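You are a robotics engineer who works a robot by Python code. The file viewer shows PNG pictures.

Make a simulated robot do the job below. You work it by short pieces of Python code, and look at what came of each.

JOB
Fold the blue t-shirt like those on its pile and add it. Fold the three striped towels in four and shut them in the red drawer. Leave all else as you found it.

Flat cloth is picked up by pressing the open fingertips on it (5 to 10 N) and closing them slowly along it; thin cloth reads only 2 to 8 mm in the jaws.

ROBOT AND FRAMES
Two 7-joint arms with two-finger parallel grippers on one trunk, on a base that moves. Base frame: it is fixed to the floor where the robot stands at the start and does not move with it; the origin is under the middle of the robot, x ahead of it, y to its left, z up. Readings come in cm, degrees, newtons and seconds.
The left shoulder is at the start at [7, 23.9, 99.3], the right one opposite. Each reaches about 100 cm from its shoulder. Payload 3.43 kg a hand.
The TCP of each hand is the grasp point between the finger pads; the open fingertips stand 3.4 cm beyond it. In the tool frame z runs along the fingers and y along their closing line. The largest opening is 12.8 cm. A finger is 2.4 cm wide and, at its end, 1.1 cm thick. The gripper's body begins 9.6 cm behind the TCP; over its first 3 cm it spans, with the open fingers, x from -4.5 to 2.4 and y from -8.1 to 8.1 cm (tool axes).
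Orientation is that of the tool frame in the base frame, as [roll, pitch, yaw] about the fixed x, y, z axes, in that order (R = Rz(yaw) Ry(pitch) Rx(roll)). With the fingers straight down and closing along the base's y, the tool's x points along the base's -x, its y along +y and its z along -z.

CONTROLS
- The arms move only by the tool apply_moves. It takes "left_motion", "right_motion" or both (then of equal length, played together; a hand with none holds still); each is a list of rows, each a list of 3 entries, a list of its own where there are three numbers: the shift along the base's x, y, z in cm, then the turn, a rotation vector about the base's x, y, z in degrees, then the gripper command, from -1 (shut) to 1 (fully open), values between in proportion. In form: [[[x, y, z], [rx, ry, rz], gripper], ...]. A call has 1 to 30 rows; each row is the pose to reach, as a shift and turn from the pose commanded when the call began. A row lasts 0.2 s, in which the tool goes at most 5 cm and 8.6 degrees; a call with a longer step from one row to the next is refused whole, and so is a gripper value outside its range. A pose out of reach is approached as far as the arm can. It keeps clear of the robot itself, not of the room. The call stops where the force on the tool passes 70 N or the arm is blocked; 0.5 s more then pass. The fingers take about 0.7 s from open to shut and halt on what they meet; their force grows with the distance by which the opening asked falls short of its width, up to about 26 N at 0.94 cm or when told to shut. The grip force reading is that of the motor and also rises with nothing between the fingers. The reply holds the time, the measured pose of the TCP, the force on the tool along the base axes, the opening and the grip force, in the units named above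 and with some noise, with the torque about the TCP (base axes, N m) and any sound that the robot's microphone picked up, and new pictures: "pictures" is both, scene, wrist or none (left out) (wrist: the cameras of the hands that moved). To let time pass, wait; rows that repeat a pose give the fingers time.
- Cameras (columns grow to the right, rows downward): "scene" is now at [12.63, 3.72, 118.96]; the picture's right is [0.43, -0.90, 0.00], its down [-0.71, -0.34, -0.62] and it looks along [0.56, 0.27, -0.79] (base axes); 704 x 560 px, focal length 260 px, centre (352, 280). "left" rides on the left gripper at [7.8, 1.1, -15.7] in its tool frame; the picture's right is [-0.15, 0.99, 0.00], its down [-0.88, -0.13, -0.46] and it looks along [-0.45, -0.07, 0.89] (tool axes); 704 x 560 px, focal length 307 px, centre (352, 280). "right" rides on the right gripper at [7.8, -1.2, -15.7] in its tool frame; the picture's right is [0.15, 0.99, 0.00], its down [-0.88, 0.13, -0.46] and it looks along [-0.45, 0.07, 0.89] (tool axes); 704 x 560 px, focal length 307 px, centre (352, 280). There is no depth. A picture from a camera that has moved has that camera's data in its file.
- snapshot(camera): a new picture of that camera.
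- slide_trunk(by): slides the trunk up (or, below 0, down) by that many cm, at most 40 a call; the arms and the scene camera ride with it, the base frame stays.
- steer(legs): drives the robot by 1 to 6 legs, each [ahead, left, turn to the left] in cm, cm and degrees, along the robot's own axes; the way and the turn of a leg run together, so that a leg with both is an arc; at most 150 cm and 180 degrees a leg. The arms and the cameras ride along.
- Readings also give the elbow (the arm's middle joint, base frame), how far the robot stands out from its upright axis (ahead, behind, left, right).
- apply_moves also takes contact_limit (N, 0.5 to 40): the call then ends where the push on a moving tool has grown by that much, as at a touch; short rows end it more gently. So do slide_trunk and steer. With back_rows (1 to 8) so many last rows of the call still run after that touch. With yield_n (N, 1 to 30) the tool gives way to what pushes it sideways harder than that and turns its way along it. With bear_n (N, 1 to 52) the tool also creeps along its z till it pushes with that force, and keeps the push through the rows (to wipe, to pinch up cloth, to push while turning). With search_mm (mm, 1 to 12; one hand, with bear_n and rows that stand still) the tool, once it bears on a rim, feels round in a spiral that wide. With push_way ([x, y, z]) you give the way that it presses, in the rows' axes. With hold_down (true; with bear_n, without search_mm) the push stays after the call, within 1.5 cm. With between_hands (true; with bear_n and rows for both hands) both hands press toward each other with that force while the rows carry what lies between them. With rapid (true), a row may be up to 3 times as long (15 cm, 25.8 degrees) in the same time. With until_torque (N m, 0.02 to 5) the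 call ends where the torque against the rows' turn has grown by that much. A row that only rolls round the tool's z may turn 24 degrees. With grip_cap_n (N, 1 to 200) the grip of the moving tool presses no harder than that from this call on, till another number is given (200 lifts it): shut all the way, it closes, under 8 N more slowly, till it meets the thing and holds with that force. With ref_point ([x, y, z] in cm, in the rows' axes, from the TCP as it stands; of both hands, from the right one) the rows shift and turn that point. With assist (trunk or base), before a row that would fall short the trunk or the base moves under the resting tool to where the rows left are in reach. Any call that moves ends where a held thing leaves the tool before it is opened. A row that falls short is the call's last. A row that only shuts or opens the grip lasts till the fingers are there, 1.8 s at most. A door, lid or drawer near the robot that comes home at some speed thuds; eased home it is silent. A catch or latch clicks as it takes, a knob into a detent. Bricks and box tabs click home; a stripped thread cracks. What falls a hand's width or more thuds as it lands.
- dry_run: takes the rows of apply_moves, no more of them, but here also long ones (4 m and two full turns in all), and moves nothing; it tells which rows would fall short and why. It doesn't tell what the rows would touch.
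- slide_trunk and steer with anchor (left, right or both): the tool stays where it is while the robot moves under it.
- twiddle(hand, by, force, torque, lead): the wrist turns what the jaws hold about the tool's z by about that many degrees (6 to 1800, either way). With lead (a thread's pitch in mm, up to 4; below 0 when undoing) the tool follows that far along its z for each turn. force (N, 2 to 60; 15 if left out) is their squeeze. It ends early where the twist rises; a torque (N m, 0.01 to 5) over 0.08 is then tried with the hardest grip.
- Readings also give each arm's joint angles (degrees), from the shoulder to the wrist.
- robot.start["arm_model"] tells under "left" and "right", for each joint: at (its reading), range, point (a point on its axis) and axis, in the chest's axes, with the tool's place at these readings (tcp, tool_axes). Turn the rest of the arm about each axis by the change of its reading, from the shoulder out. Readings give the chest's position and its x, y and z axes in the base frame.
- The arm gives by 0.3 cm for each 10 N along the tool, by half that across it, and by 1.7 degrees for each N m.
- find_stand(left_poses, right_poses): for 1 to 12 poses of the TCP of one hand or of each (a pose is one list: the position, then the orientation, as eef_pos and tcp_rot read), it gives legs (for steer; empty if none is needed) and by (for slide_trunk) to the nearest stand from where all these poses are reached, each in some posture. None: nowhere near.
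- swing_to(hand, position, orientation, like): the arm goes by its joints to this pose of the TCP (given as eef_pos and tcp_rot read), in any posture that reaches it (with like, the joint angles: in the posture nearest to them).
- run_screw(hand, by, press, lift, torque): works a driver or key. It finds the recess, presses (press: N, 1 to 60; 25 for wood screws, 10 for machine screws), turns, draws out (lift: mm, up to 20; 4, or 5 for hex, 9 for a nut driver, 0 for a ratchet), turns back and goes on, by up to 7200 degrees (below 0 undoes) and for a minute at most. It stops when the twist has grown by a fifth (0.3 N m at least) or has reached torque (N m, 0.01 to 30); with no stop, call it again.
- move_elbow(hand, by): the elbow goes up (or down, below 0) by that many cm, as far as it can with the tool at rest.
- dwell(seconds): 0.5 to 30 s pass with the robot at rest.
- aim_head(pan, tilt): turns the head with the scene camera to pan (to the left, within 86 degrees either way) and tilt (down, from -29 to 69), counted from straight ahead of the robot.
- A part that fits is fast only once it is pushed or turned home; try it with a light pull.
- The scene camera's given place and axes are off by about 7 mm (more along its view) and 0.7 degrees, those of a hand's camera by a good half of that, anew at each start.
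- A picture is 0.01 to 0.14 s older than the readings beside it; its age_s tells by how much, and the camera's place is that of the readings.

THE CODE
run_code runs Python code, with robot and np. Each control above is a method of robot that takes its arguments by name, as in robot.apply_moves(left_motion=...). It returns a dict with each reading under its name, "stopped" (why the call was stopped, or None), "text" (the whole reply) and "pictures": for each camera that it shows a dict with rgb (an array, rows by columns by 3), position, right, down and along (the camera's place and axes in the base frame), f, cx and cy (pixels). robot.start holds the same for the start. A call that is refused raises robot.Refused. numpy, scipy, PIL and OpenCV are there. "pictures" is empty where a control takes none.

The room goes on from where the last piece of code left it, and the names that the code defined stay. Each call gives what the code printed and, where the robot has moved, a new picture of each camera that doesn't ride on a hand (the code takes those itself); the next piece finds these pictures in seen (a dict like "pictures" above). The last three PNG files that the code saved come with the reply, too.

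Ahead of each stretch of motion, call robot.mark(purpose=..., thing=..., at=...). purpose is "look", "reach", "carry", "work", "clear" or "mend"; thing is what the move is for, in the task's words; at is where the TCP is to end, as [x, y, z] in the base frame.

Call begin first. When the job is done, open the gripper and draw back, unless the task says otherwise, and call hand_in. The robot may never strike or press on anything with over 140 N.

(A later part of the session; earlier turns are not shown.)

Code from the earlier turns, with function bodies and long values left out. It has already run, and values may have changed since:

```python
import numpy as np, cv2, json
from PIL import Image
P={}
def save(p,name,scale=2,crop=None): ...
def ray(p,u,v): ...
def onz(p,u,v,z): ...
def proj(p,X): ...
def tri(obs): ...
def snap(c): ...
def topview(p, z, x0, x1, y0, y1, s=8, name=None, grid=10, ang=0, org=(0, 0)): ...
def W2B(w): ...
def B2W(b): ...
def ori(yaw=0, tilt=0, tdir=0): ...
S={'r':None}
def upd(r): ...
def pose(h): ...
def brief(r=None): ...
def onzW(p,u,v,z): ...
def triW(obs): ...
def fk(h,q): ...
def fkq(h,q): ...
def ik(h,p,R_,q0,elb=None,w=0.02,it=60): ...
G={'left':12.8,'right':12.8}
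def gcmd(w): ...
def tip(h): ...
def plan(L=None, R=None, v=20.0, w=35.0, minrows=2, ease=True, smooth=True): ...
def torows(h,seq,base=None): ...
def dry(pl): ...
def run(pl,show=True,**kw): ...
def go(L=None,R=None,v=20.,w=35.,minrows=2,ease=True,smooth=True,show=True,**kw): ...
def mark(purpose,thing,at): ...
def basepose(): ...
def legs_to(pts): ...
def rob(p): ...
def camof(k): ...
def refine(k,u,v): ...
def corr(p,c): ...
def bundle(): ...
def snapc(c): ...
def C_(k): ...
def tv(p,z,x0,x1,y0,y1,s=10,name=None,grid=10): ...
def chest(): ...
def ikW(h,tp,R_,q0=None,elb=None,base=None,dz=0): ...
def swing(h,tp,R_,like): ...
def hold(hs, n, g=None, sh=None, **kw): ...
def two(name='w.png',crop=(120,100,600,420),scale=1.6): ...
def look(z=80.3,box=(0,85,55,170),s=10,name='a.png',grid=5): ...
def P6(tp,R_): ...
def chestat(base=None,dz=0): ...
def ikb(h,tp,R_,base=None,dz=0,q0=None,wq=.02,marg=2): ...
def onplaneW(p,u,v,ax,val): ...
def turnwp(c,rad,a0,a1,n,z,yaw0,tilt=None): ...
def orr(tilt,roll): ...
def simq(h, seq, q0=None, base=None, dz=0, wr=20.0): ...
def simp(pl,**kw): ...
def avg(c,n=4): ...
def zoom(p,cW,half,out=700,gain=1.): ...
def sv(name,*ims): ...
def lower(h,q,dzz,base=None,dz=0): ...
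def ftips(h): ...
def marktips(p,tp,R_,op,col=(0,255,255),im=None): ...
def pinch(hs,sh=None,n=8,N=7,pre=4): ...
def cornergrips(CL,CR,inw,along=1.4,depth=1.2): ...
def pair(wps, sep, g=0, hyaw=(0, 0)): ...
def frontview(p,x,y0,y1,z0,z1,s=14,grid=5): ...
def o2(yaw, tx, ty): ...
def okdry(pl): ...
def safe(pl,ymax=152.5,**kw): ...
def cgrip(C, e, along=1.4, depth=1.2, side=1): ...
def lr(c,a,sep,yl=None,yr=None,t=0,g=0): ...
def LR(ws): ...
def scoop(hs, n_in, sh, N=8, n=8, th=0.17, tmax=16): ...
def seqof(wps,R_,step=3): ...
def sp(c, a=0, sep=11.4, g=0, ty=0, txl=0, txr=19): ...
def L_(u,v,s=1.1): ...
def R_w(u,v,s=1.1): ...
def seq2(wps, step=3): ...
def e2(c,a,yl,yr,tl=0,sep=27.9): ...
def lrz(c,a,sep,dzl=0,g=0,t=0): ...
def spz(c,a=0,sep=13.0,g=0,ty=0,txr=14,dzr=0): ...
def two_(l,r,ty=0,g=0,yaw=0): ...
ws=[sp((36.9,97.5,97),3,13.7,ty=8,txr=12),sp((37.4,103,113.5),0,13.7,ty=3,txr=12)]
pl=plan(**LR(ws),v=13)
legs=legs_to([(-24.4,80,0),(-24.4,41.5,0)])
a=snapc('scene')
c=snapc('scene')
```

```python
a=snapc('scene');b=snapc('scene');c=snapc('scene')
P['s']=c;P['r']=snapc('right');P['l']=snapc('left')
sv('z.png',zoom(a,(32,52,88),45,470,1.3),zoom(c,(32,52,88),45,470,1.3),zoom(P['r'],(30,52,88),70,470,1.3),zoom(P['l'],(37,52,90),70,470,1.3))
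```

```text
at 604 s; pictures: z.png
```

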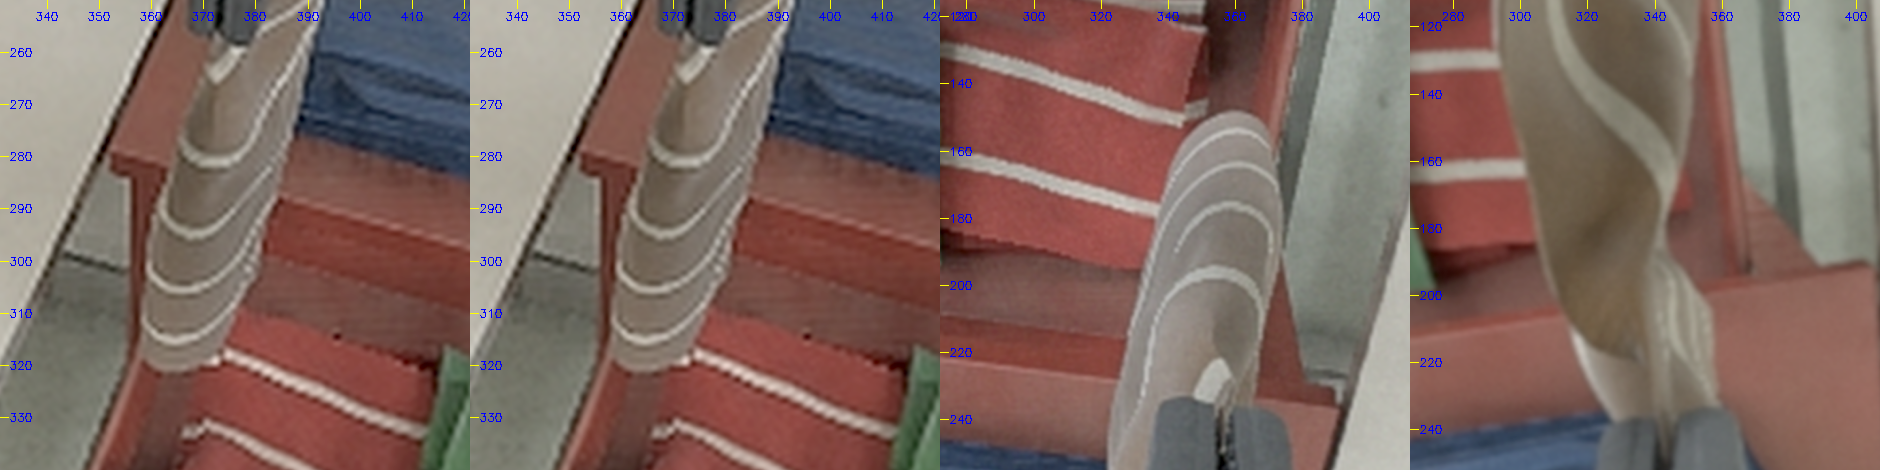

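```python
print(triW([(P['s'],364,321.5),(P['r'],359,148)]),onzW(P['l'],357,205,83),onzW(P['s'],358,319,82.3),onzW(P['s'],376,313,82.5))
mark('work','brown striped towel',(37.6,34.3,83.2))
def spb(c,a=0,dzr=0,ty=0): return spz(c,a,13.8,0,ty,11,dzr)
ws=[spb((29.8,51.2,110),0,.8,2),spb((29.8,51.4,104),2,1.1),spb((29.9,52.2,100.3),3,1.1),spb((30.1,50.6,97.6),2,1.1),spb((30.3,46,93.6),0,1),spb((30.6,40,88.3),0,.9),spb((30.8,34.3,83.0),0,.7)]
pl=plan(**LR(ws),v=11,w=25)
simp(pl);print(len(pl['left']))
safe(pl)
P['s']=avg('scene',3)
two('w.png',crop=(0,0,704,560),scale=1.1)
tv(P['l'],69.3,18,46,28,58,s=26,name='l.png',grid=2)
```

```text
(array([26.4, 53.9, 81.3]), [0.09, 0.09]) [42.1 54.5 83. ] [26.1 55.6 82.3] [29.7 51.1 82.5]
SIM left end q [ 73.   1. -96.  69.  76. -78.  70.] elb [ 24.  64. 118.] elb ymax 83.0 zmin 118.0 err 0.0 margin [74. 24. 51. 47. 69. 15. 99.]
SIM right end q [  74.   27. -107.  121.   54.  -80.  101.] elb [ 21.   2. 119.] elb ymax 19.0 zmin 119.0 err 0.0 margin [74. 27. 40. 23. 77. 18. 63.]
20
t 609.2 stopped: None
  left pos [37.8 34.2 86.4] z [-0.  0. -1.] y [-0.  1.  0.] F [-0.9 -0.4  0.3] open 0.27 gf 25.9 elb [ 23.  64. 118.] q [72, 1, -95, 70, 75, -79, 70]
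  right pos [23.3 34.1 87. ] z [ 0.19  0.01 -0.98] y [-0.    1.    0.01] F [-0.3 -1.9 -0.1] open 0.21 gf 26.0 elb [ 21.   1. 118.] q [73, 28, -106, 121, 53, -80, 101]
  base [-24.2  42.2] 0.5 out [67.0, 30.0, 30.0, 48.0] chest z 130.62
  >> left joints allow a turn about the tool's z of: [240.0, -130.0]
  >> right joints allow a turn about the tool's z of: [110.0, -300.0]
at 609 s; pictures: scene, w.png, l.png
```

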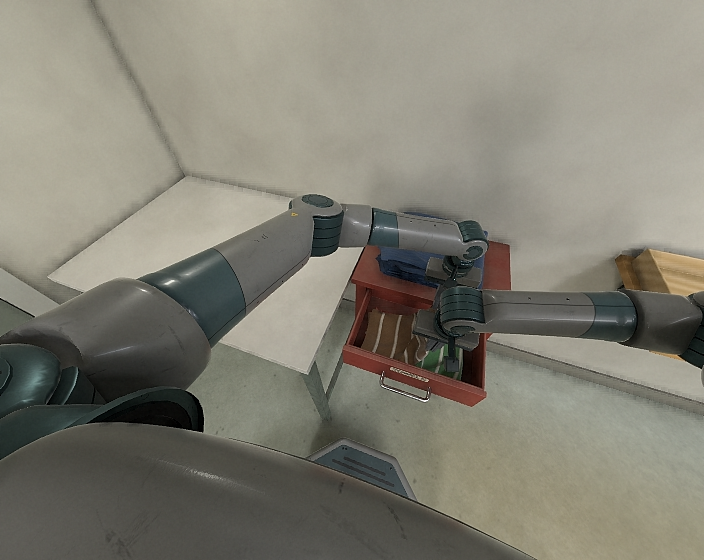

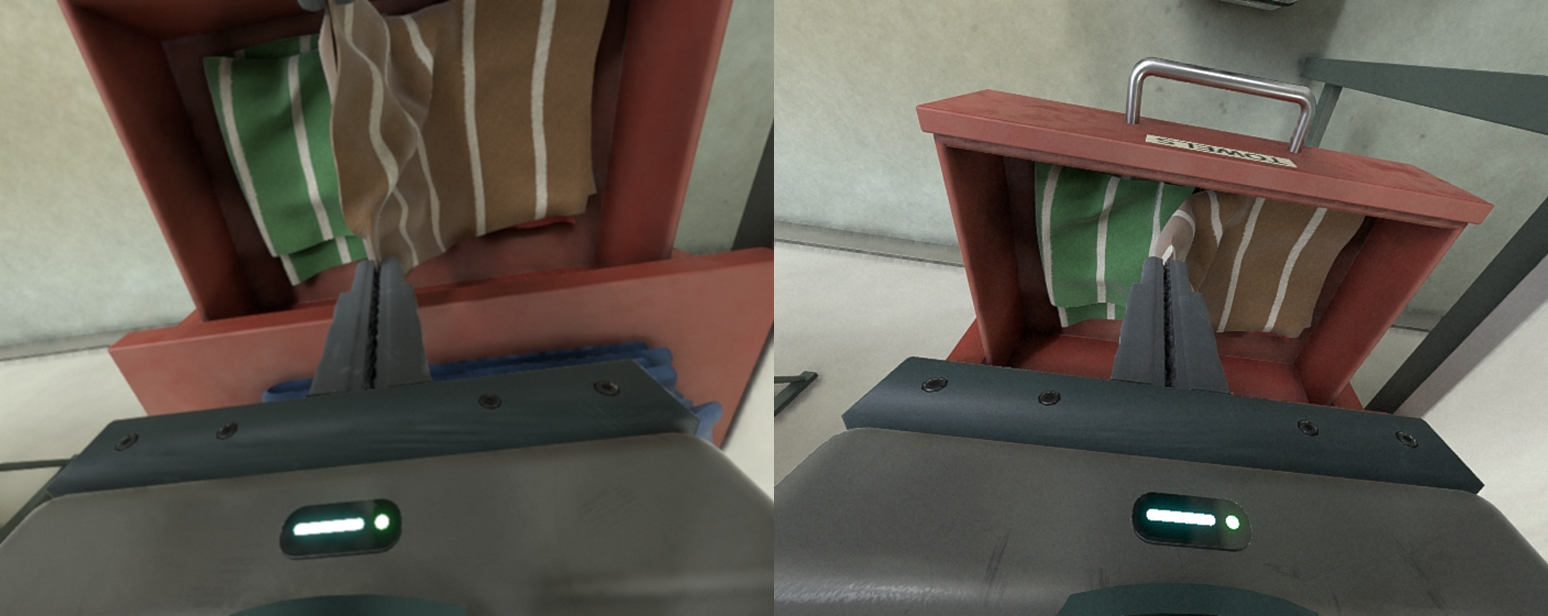

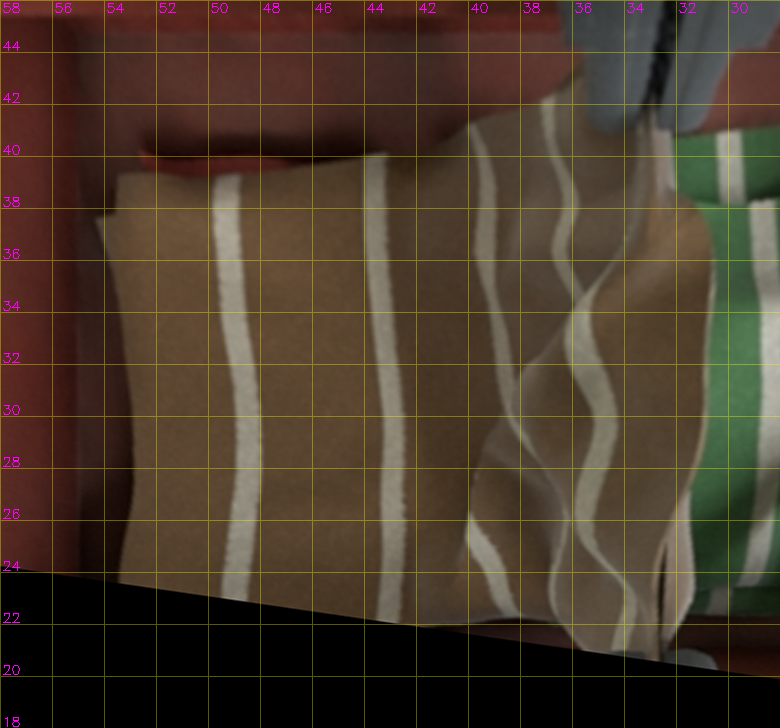

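```python
print(triW([L_(588,213),R_w(1297,337)]))
mark('work','brown striped towel',(37.4,50.9,71.8))
ws=[two_((37.6,35.5,80.6),(23.9,35.5,81),0),two_((37.5,41.5,79.2),(23.8,41.3,79.4),-4),two_((37.4,47.2,75.2),(23.7,46.9,75.2),-10),two_((37.4,50.9,71.9),(23.7,50.5,71.6),-13)]
pl=plan(**LR(ws),v=10,w=25)
simp(pl)
safe(pl,show=False)
print(S['r']['left_force'],S['r']['right_force'])
two('w.png',crop=(0,0,704,560),scale=1.1)
tv(P['l'],70.8,22,46,32,58,s=28,name='l.png',grid=2)
```

```text
(array([39.5, 53.8, 68.8]), [0.2, 0.2])
SIM left end q [ 61.  24. -92.  73.  79. -62.  48.] elb [ 18.  80. 111.] elb ymax 80.0 zmin 111.0 err 0.0 margin [ 98.  24.  52.  65.  85.  36. 103.]
SIM right end q [  63.   -5. -111.   82.   55.  -85.   98.] elb [ 20.  25. 110.] elb ymax 25.0 zmin 110.0 err 0.0 margin [ 97.  18.  36.  24. 109.  29.  70.]
[-1.2, 0.6, 0.3] [-0.7, -2.0, 0.1]
at 614 s; pictures: scene, w.png, l.png
```

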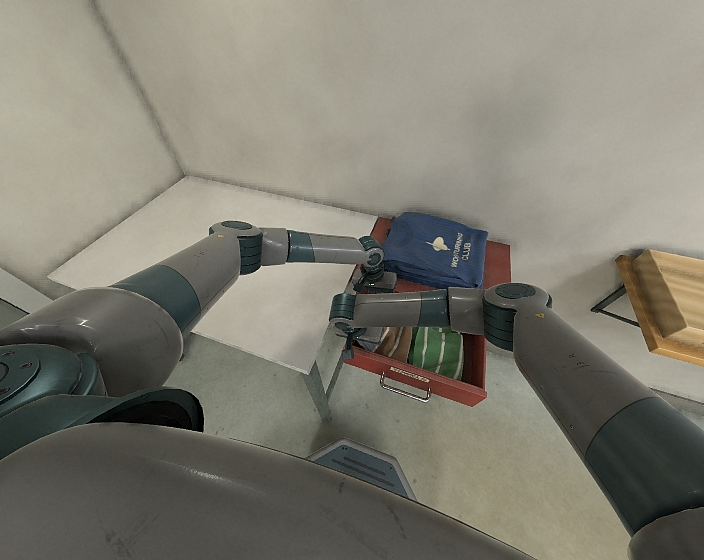

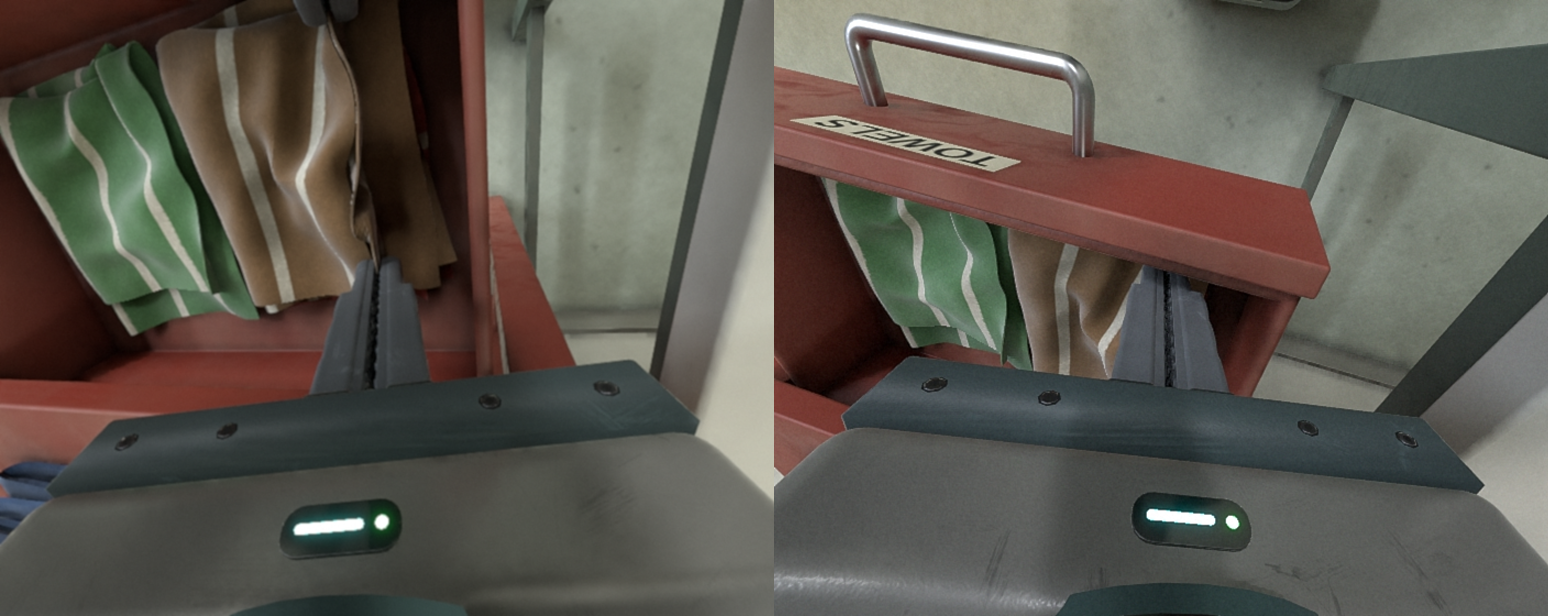

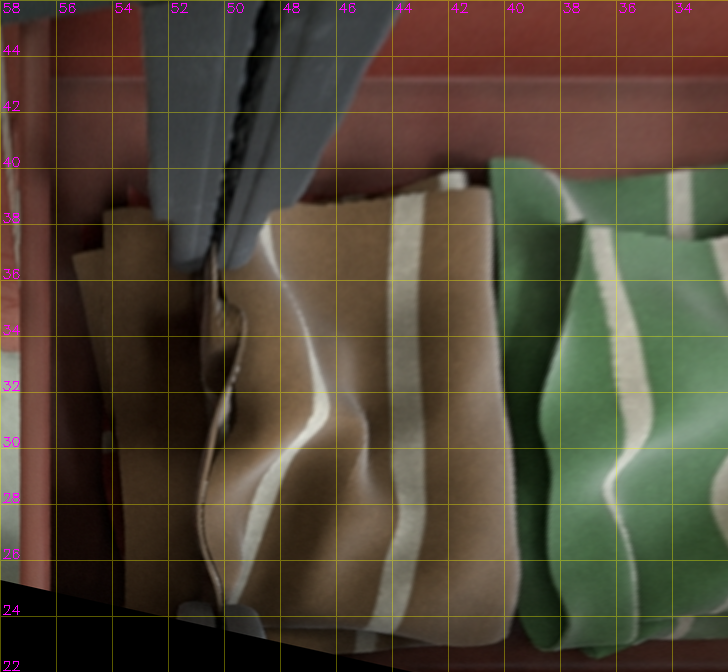

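```python
mark('clear','brown striped towel',(37,50,88))
ws=[two_((37.4,51.3,72.0),(23.7,50.9,71.8),-12,2.6),two_((37.3,52.3,72.8),(23.8,52.0,72.8),-8,2.6),two_((37.0,52.3,78),(24,52,78),-3,2.8),two_((36.8,49,88),(23.5,48,88),0,3.2)]
pl=plan(**LR(ws),v=10,w=25,smooth=False)
safe(pl)
P['s']=avg('scene',3)
two('w.png',crop=(0,0,704,560),scale=1.1)
P['l']=avg('left',3);P['r']=avg('right',3)
tv(P['l'],71,18,46,14,58,s=24,name='l.png',grid=2)
sv('z.png',zoom(P['l'],(32,46,71),125,800,1.3),zoom(P['r'],(32,46,71),100,800,1.3))
```

```text
t 616.6 stopped: None
  left pos [37.  48.9 91.4] z [-0.06 -0.   -1.  ] y [-0.  1.  0.] F [-0.3 -0.1 -0.3] open 3.15 gf 0.0 elb [ 22.  78. 121.] q [76, 21, -93, 88, 80, -83, 67]
  right pos [23.  47.9 91.3] z [ 0.17  0.   -0.99] y [0. 1. 0.] F [ 0.1 -2.  -0.1] open 3.21 gf 0.1 elb [ 24.  15. 119.] q [74, 9, -99, 111, 62, -87, 106]
  base [-24.2  42.2] 0.5 out [68.0, 30.0, 43.0, 34.0] chest z 130.72
  >> left joints allow a turn about the tool's z of: [240.0, -120.0]
  >> right joints allow a turn about the tool's z of: [90.0, -300.0]
at 617 s; pictures: scene, w.png, l.png, z.png
```

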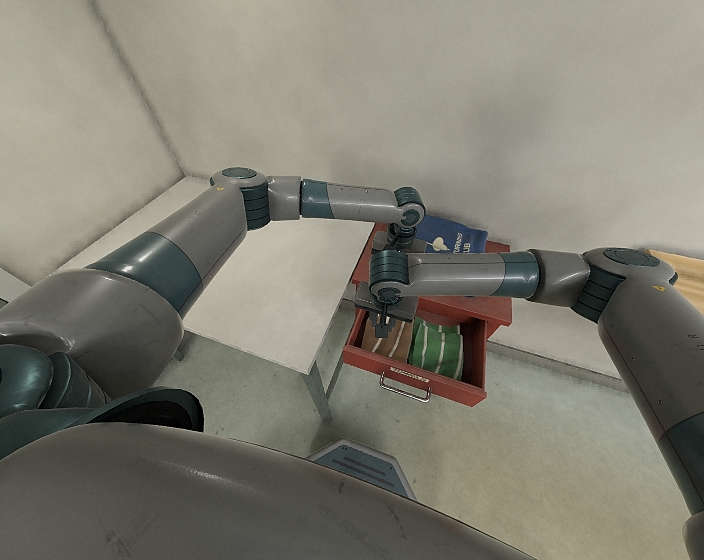

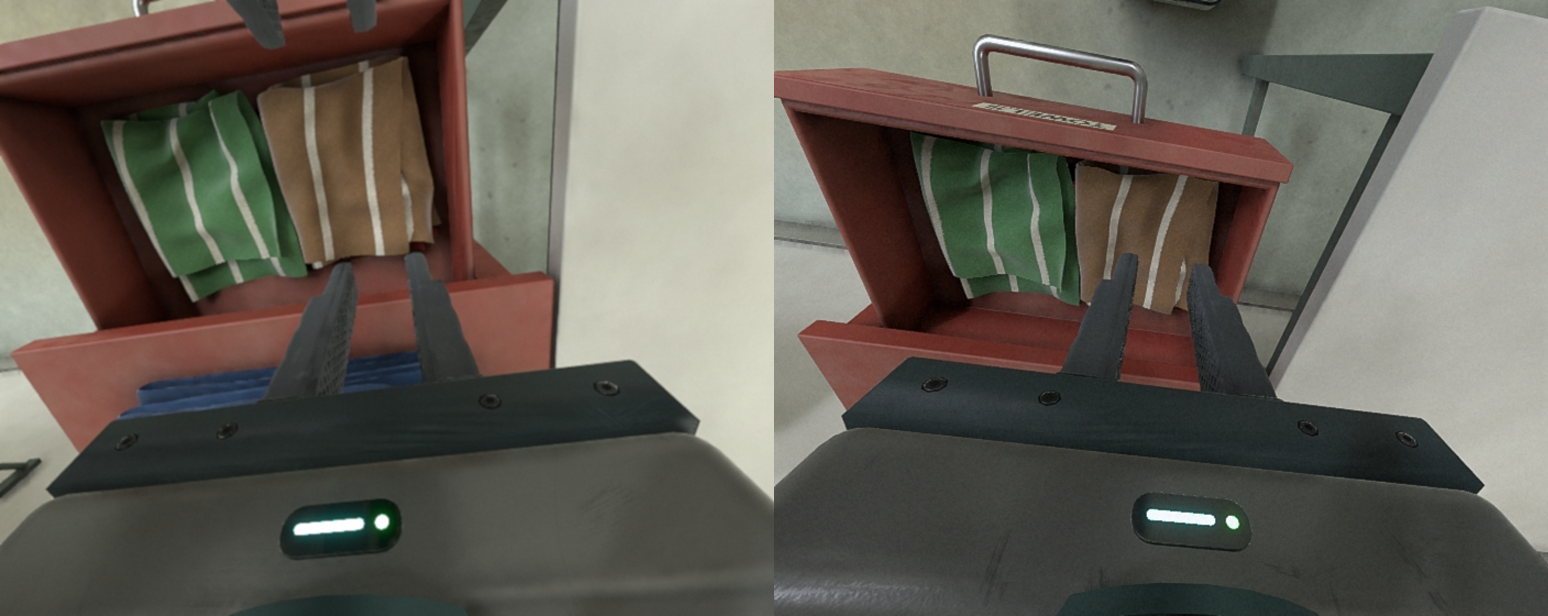

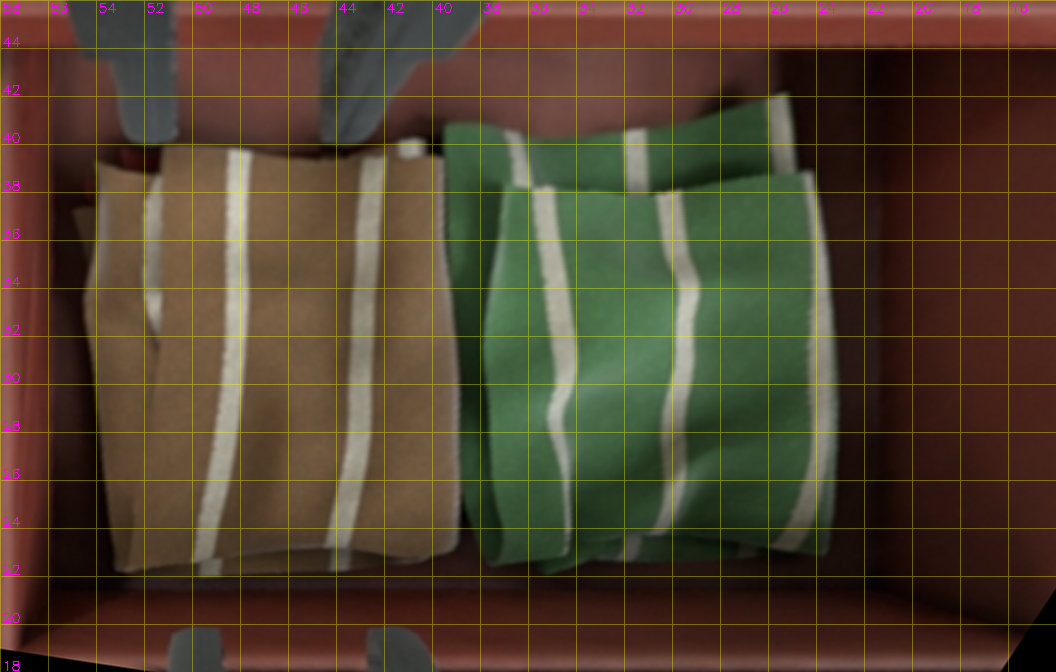

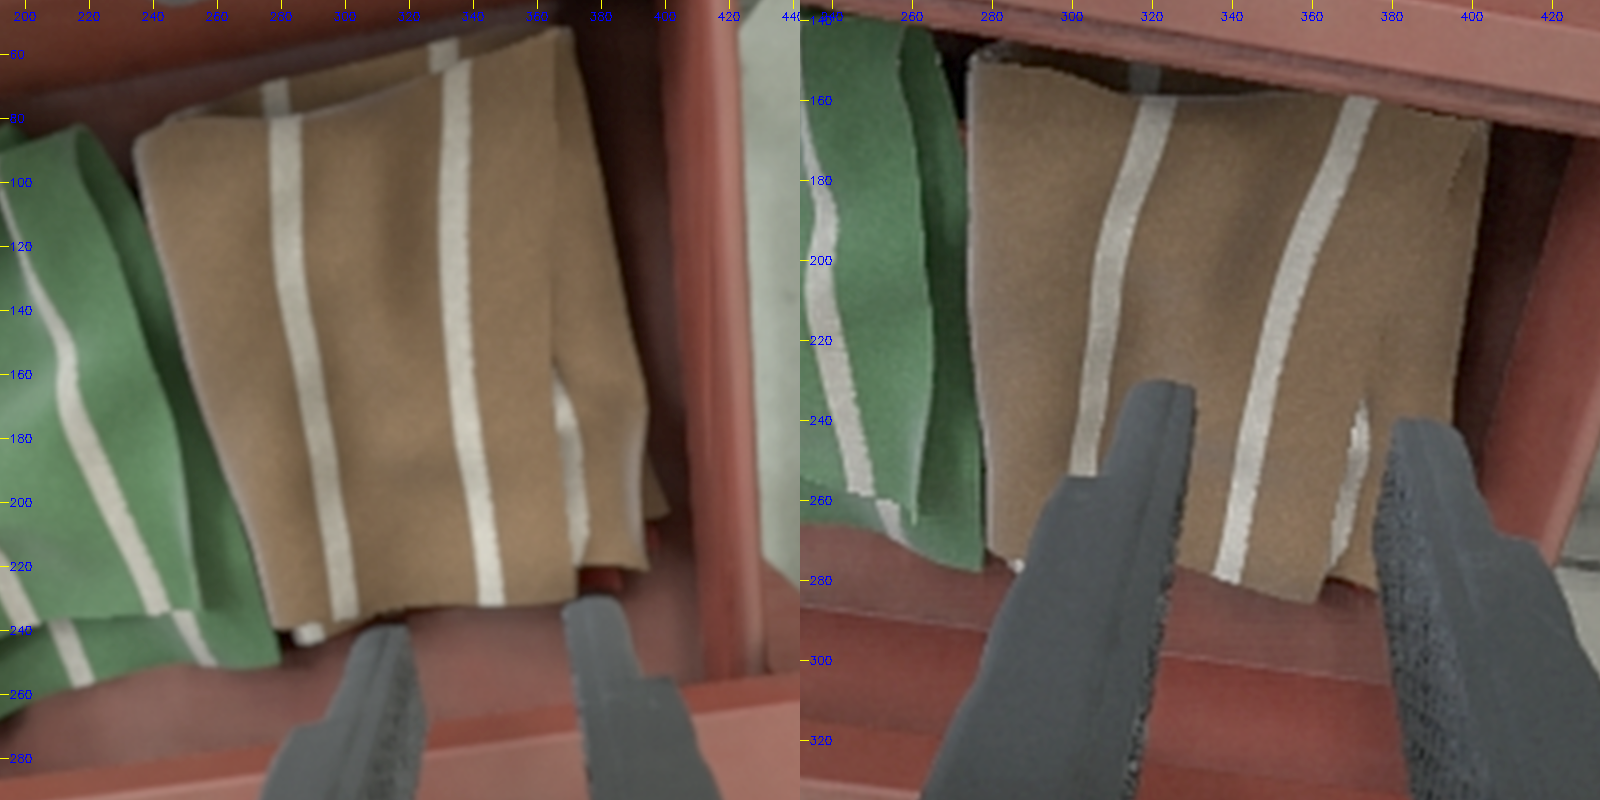

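```python
for nm,a,b in [('stripe1 far',(345.5,232),(339,280.5)),('top corner',(372,229),(360.5,285)),('stripe2 near',(281,79),(322,159.5)),('stripe1 near',(335,63),(372.5,159.5)),('near corner',(370,52),(404,166)),('fold near',(235,88),(275,149)),('fold far',(278,239),(279,272))]:
    print(nm,triW([(P['l'],*a),(P['r'],*b)]))
tv(P['r'],69.7,8,24,24,52,s=30,name='r.png',grid=2)
print(triW([(P['s'],381.5,386),R_w(985,40)]),triW([(P['s'],428,400),R_w(1140,70)]))
```

```text
stripe1 far (array([40.1, 47.8, 69.4]), [0.01, 0.01])
top corner (array([40.2, 51.2, 69.7]), [0.08, 0.08])
stripe2 near (array([23. , 43.8, 70.3]), [0.03, 0.03])
stripe1 near (array([22.3, 49.5, 69.5]), [0.08, 0.08])
near corner (array([22.2, 53.1, 70.6]), [0.12, 0.12])
fold near (array([22.9, 38.5, 69.5]), [0.13, 0.13])
fold far (array([39.7, 39.2, 69.9]), [0.08, 0.08])
(array([10.4, 42.2, 90.7]), [3.53, 3.53]) (array([11.3, 39.1, 86.2]), [6.37, 6.37])
at 617 s; pictures: r.png
```

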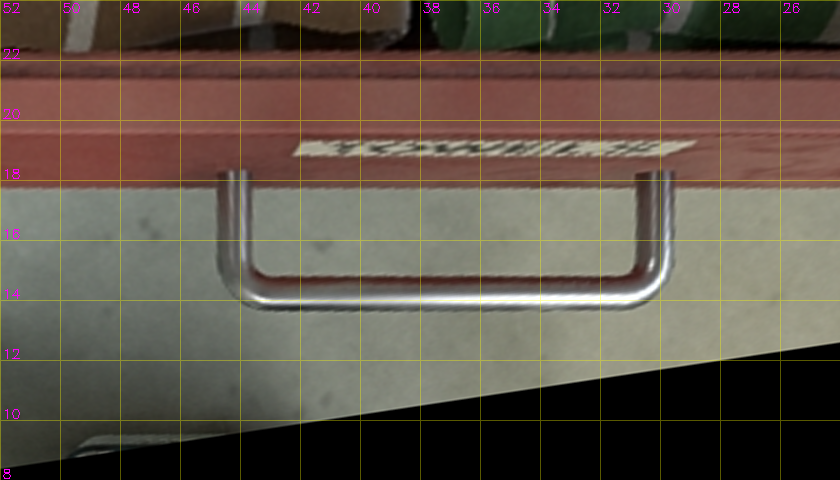

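```python
Rh=ori(90,30);bar=np.array([14.25,37.25,69.7]);zt=Rh.apply([0,0,1]);tg=bar+1.6*zt;print(tg,zt)
mark('reach','red drawer handle',tg)
pl=plan(R=[((14,41,87),ori(45,15),3.2),(tg-8*zt,Rh,3.2),(tg-4*zt,None,None)],L=[((30,60,93),ori(0),3.2),((21,70,95),None,None),((19,72,95),None,None)],v=18,w=45)
simp(pl);print(okdry(pl))
safe(pl)
P['r']=avg('right',3)
tv(P['r'],69.7,6,24,26,50,s=34,name='r.png',grid=2)
Image.fromarray(P['r']['rgb']).save('w.png')
print(tip('right'))
```

```text
[15.05       37.25       68.31435935] [ 0.5        0.        -0.8660254]
SIM left end q [ 79.  62. -93. 132.  78. -84.  70.] elb [  5. 102. 126.] elb ymax 102.0 zmin 121.0 err 0.0 margin [90. 45. 54. 12. 84. 30. 99.]
SIM right end q [  71.   -1. -147.  122.   22.  -87.   63.] elb [ 23.  21. 114.] elb ymax 22.0 zmin 114.0 err 0.0 margin [ 91.  21.   0.   9. 103.  22.  68.]
True
t 620.1 stopped: None
  left pos [19.1 72.  98.4] z [ 0.  0. -1.] y [-0.  1.  0.] F [-0.1 -0.1  0.3] open 3.15 gf 0.1 elb [  5. 102. 127.] q [80, 62, -94, 133, 78, -84, 71]
  right pos [11.3 37.3 74.8] z [ 0.5   0.   -0.86] y [-0.86 -0.01 -0.5 ] F [-0.1 -3.2 -1.1] open 3.21 gf 0.0 elb [ 20.  15. 110.] q [64, 8, -137, 122, 17, -92, 50]
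  base [-24.2  42.2] 0.5 out [53.0, 30.0, 67.0, 36.0] chest z 130.65
  >> left joints allow a turn about the tool's z of: [240.0, -100.0]
  >> right joints allow a turn about the tool's z of: [230.0, -230.0]
[13.01945338 37.26180287 71.85147015]
at 620 s; pictures: scene, r.png, w.png
```

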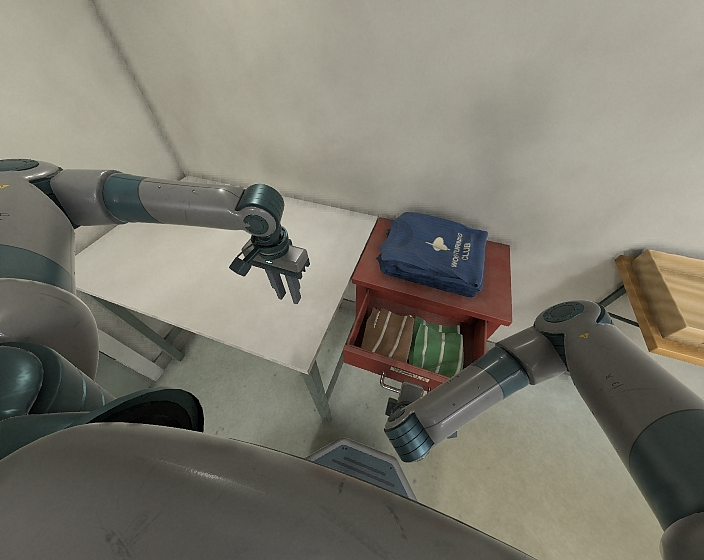

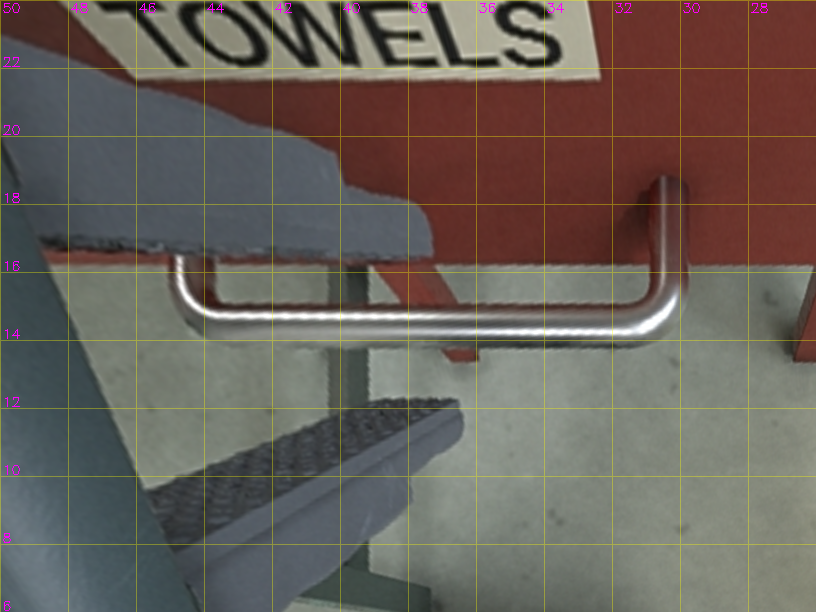

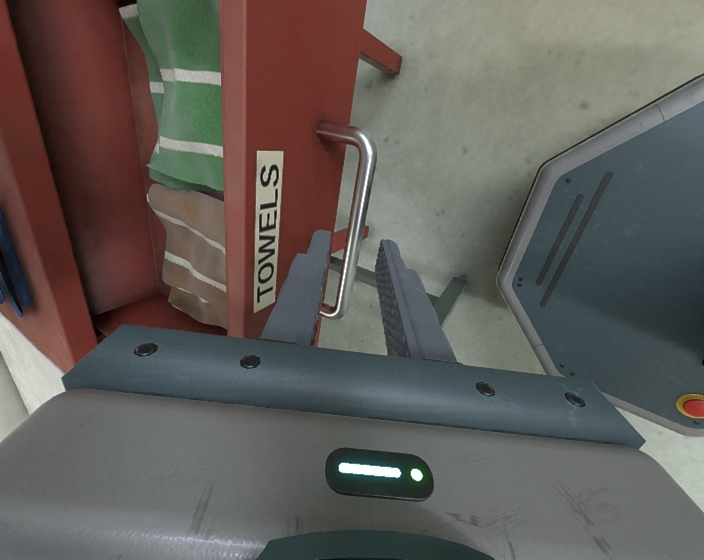

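```python
tg2=tg+[0.1,0,-.05]
pl=plan(R=[(tg2,Rh,3.2)],v=8)
safe(pl,show=False)
r=hold(['right'],4,g={'right':(2.0,0)})
brief()
t=tip('right');print(t)
pl=plan(R=[(t+[24.3,0,0],None,0)],v=9)
simp(pl);print(len(pl['right']),okdry(pl))
```

```text
t 622.9 stopped: None
  left pos [19.1 72.  98.4] z [ 0.  0. -1.] y [-0.  1.  0.] F [-0.5  0.2  0.3] open 3.15 gf 0.0 elb [  5. 102. 127.] q [80, 62, -94, 132, 78, -84, 71]
  right pos [13.4 37.3 71.2] z [ 0.5   0.   -0.87] y [-0.87 -0.   -0.5 ] F [ 0.9 -5.5  1.1] open 1.17 gf 26.5 elb [ 17.  10. 106.] q [56, 14, -128, 115, 12, -88, 38]
  base [-24.2  42.2] 0.5 out [50.0, 30.0, 67.0, 39.0] chest z 130.68
  >> right joints allow a turn about the tool's z of: [230.0, -230.0]
[15.14363532 37.27595763 68.29255105]
SIM right end q [  68.   13. -123.   85.   30.  -57.   18.] elb [ 22.  11. 113.] elb ymax 11.0 zmin 106.0 err 0.0 margin [102.  36.  19.  30. 134.  28. 135.]
16 True
at 623 s; pictures: scene
```

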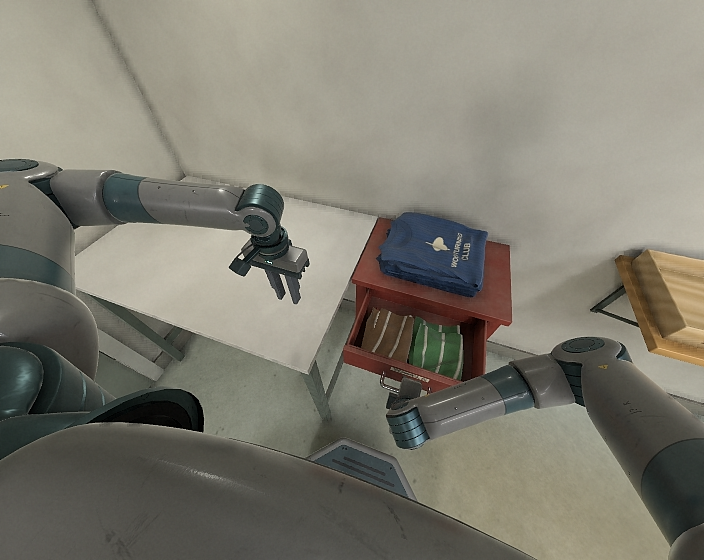

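```python
mark('work','red drawer',t+[24,0,0])
pl=plan(R=[(t+[22,0,0],None,0)],v=8)
r=run(pl,yield_n=8);print(tip('right'),r['text'][-400:])
if not r['stopped']:
    t1=tip('right')
    m=[[W2B([.4*(i+1),0,0]).round(3).tolist(),[0,0,0],-1] for i in range(9)]
    r=upd(robot.apply_moves(right_motion=m,contact_limit=15));brief();print(tip('right'),r['text'][:600])
P['r']=avg('right',2)
Image.fromarray(P['r']['rgb']).save('w.png')
```

```text
t 626.6 stopped: None
  left pos [19.  72.  98.4] z [ 0.  0. -1.] y [-0.  1.  0.] F [-0.9  0.1  0.1] open 3.15 gf 0.2 elb [  5. 102. 127.] q [80, 62, -94, 132, 78, -84, 71]
  right pos [34.6 37.3 71.3] z [ 0.48 -0.01 -0.88] y [-0.88 -0.   -0.48] F [-16.7  -8.1   5.7] open 1.17 gf 26.5 elb [ 20.  10. 112.] q [65, 15, -120, 90, 28, -62, 18]
  base [-24.2  42.2] 0.5 out [62.0, 30.0, 67.0, 40.0] chest z 130.68
  >> right joints allow a turn about the tool's z of: [240.0, -210.0]
[36.23335086 37.24894466 68.29349315] .1, 27.9, -62.2, 17.7]
right_elbow: [22.0, 5.6, 111.6]
right joints allow a turn about the tool's z of: [240.0, -210.0]
trunk travel left (down, up): [-78.7, 15.3]
robot x, y, heading: [-15.36, 46.21, -10.9]
stands out: [62.0, 30.0, 67.0, 40.0]
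chest position: [-15.36, 45.93, 130.68]
chest axes: [[0.982, -0.189, -0.0015], [0.189, 0.982, -0.0008], [0.0017, 0.0005, 1.0]]
head pan, tilt: [17.9, 52.0]
t 628.9 stopped: None
  left pos [18.9 72.  98.5] z [ 0.  0. -1.] y [-0.  1.  0.] F [-0.6  0.6 -0.3] open 3.15 gf 0.0 elb [  5. 102. 127.] q [80, 62, -94, 132, 78, -84, 71]
  right pos [37.5 37.3 71.3] z [ 0.48 -0.01 -0.88] y [-0.88 -0.   -0.48] F [-30.   -9.5   8.6] open 1.2 gf 25.7 elb [ 21.  11. 112.] q [66, 14, -119, 85, 32, -58, 13]
  base [-24.2  42.2] 0.5 out [65.0, 30.0, 67.0, 40.0] chest z 130.69
  >> right joints allow a turn about the tool's z of: [240.0, -210.0]
  >> heard: thud
[39.11374561 37.25592782 68.26926774] time_s: 628.9
left_eef_pos: [32.79, 66.81, 98.48]
left_tcp_rot: [179.8, 0.2, 168.6]
left_force: [-0.5, 0.7, -0.3]
left_torque: [-0.12, -0.09, -0.02]
left_opening: 3.15
left_grip_force: 0.0
left_joint angles: [80.4, 61.8, -94.5, 132.2, 77.6, -83.7, 70.8]
left_elbow: [25.0, 99.3, 126.6]
right_eef_pos: [44.15, 29.09, 71.26]
right_tcp_rot: [-151.6, -0.4, -101.4]
right_force: [-31.3, -3.4, 8.6]
right_torque: [0.33, 0.13, 0.34]
right_opening: 1.2
right_grip_force: 25.7
right_joint angles: [65.9, 14.2, -118.7, 84.6, 31.5, -58.3, 13.4]
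right_elbow: [22.5, 6.3, 112.0]
right joints allow a turn about th
at 629 s; pictures: scene, w.png
```

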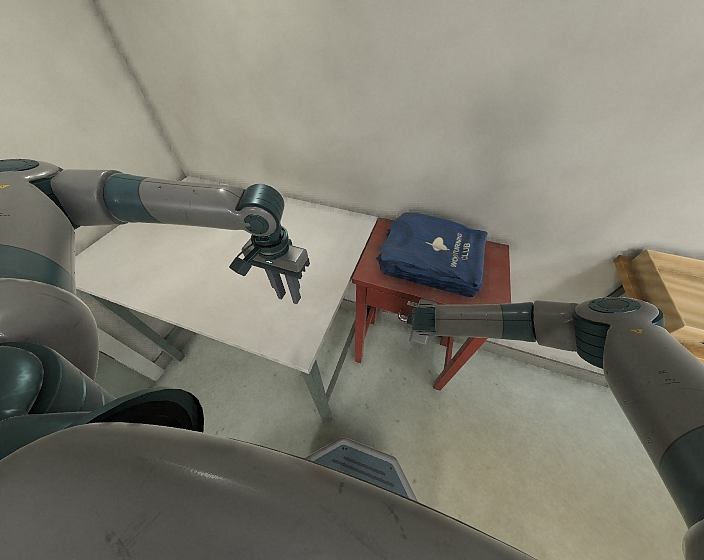

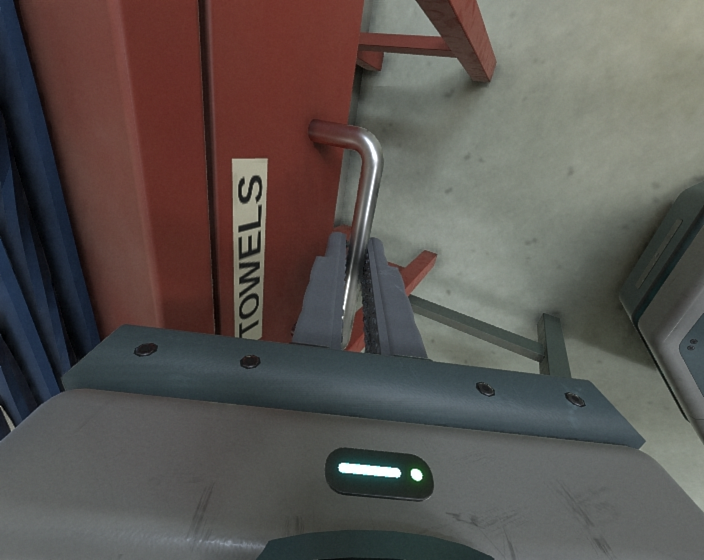

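```python
t=tip('right')
mark('clear','red drawer handle',(17,14,92))
pl=plan(R=[(t+[-.6,0,0],Rh,3.0),(t+[-.6,0,0]-6*zt,None,3.0),((26,28,84),ori(65,20),4.0),((18,15,93),ori(30,5),5.0)],v=16,w=40,smooth=False)
simp(pl)
safe(pl)
P['s']=avg('scene',5)
sv('z.png',zoom(P['s'],(50,38,78),85,900,1.2))
tv(P['s'],86,36,82,6,66,s=14,name='a.png',grid=5)
print(S['r']['text'][-300:])
```

```text
SIM right end q [  80.   59. -100.  137.   68.  -81.   51.] elb [  7. -17. 126.] elb ymax 11.0 zmin 112.0 err 0.0 margin [ 90.  37.  28.   7.  96.  34. 121.]
t 629.8 stopped: stopped in row 2 (right hand): the force on the tool passed its limit at 70 N (the readings are from after the stop); the commanded pose is now the measured one
  left pos [19.1 72.  98.4] z [ 0.  0. -1.] y [-0.  1.  0.] F [-0.2 -0.4  0.5] open 3.15 gf 0.0 elb [  5. 102. 127.] q [80, 62, -94, 133, 78, -84, 71]
  right pos [38.2 37.3 71.3] z [ 0.48 -0.01 -0.87] y [-0.87 -0.   -0.48] F [-4.7 -4.8  1.2] open 2.94 gf 0.2 elb [ 21.  11. 112.] q [66, 14, -118, 85, 31, -59, 14]
  base [-24.2  42.3] 0.5 out [66.0, 30.0, 67.0, 40.0] chest z 130.67
  >> right joints allow a turn about the tool's z of: [240.0, -210.0]
  >> stops so far: 1, the hardest at 70 N
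  >> stopped in row 2 (right hand): the force on the tool passed its limit at 70 N (the readings are from after the stop); the commanded pose is now the measured one
t 629.8 stopped: stopped in row 2 (right hand): the force on the tool passed its limit at 70 N (the readings are from after the stop); the commanded pose is now the measured one
  left pos [19.1 72.  98.4] z [ 0.  0. -1.] y [-0.  1.  0.] F [-0.2 -0.4  0.5] open 3.15 gf 0.0 elb [  5. 102. 127.] q [80, 62, -94, 133, 78, -84, 71]
  right pos [38.2 37.3 71.3] z [ 0.48 -0.01 -0.87] y [-0.87 -0.   -0.48] F [-4.7 -4.8  1.2] open 2.94 gf 0.2 elb [ 21.  11. 112.] q [66, 14, -118, 85, 31, -59, 14]
  base [-24.2  42.3] 0.5 out [66.0, 30.0, 67.0, 40.0] chest z 130.67
  >> right joints allow a turn about the tool's z of: [240.0, -210.0]
  >> stops so far: 1, the hardest at 70 N
  >> stopped in row 2 (right hand): the force on the tool passed its limit at 70 N (the readings are from after the stop); the commanded pose is now the measured one
Traceback (most recent call last):
  File "code182", line 6, in <module>
    safe(pl)
    ~~~~^^^^
  File "code77", line 14, in safe
    if r['stopped'] or 'out of reach' in r['text']: brief();raise RuntimeError('call ended early')
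                                                            ^^^^^^^^^^^^^^^^^^^^^^^^^^^^^^^^^^^^^^
RuntimeError: call ended early
at 630 s; hardest force stop 70 N; pictures: scene
```

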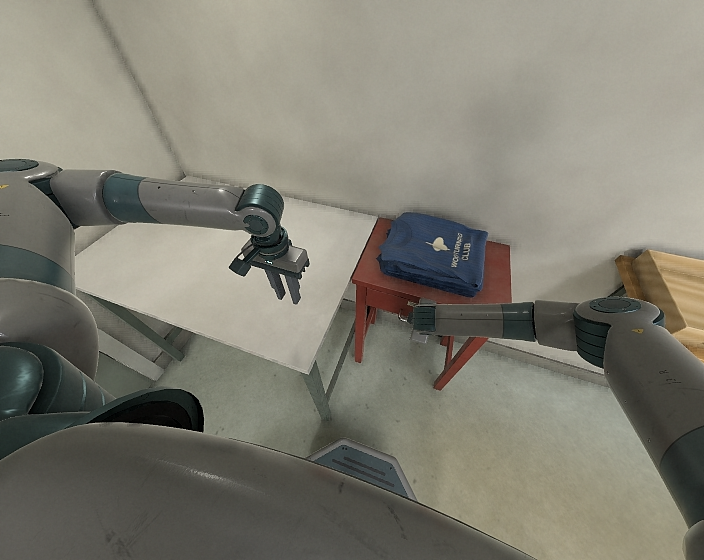

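```python
P['r']=avg('right',3)
sv('z.png',zoom(P['r'],(38.3,37.3,69.7),110,800,1.2))
tv(P['r'],69.7,32,48,28,46,s=40,name='r.png',grid=2)
print(tip('right'),S['r']['right_force'],S['r']['right_torque'])
```

```text
[39.80768556 37.30580805 68.35636546] [-5.6, -3.8, 1.2] [0.49, -0.23, 0.1]
at 630 s; pictures: z.png, r.png
```

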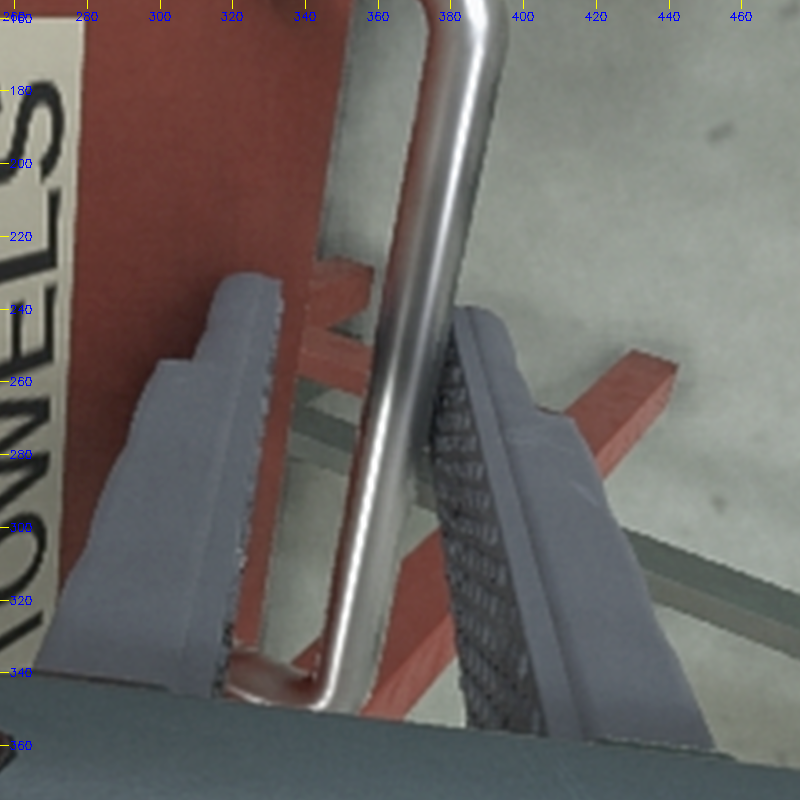

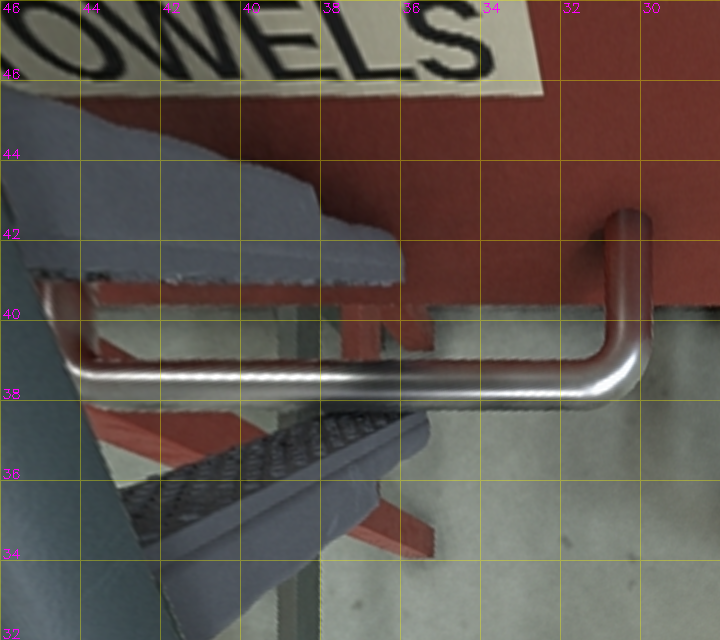

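```python
t=tip('right');Rn=pose('right')[1];G['right']=2.94
mark('clear','red drawer handle',(20,18,92))
pl=plan(R=[(t+[-.7,0,0.1],Rn,2.94),(t+[-.7,0,0]-6*zt,None,2.94),((27,29,84),ori(65,20),4.0),((20,18,92),ori(30,5),5.0)],v=12,w=40,smooth=False)
simp(pl)
safe(pl)
P['s']=avg('scene',5)
sv('z.png',zoom(P['s'],(50,38,78),85,900,1.2))
tv(P['s'],86,36,82,6,66,s=14,name='a.png',grid=5)
```

```text
SIM right end q [ 78.  54. -99. 135.  67. -81.  54.] elb [ 10. -15. 125.] elb ymax 11.0 zmin 112.0 err 0.0 margin [ 92.  37.  28.   9.  97.  33. 118.]
t 634.1 stopped: None
  left pos [19.  71.9 98.4] z [ 0.  0. -1.] y [-0.  1.  0.] F [-0.2 -0.6  0.4] open 3.15 gf 0.0 elb [  5. 102. 127.] q [80, 62, -94, 133, 78, -84, 71]
  right pos [19.9 17.9 95.4] z [ 0.09  0.   -1.  ] y [-0.5   0.87 -0.05] F [ 0.1 -1.4 -0.3] open 5.1 gf 0.0 elb [ 10. -15. 125.] q [78, 54, -99, 135, 67, -81, 54]
  base [-24.2  42.2] 0.5 out [49.0, 30.0, 67.0, 64.0] chest z 130.66
  >> right joints allow a turn about the tool's z of: [120.0, -240.0]
  >> stops so far: 1, the hardest at 70 N
at 634 s; pictures: scene, z.png, a.png
```

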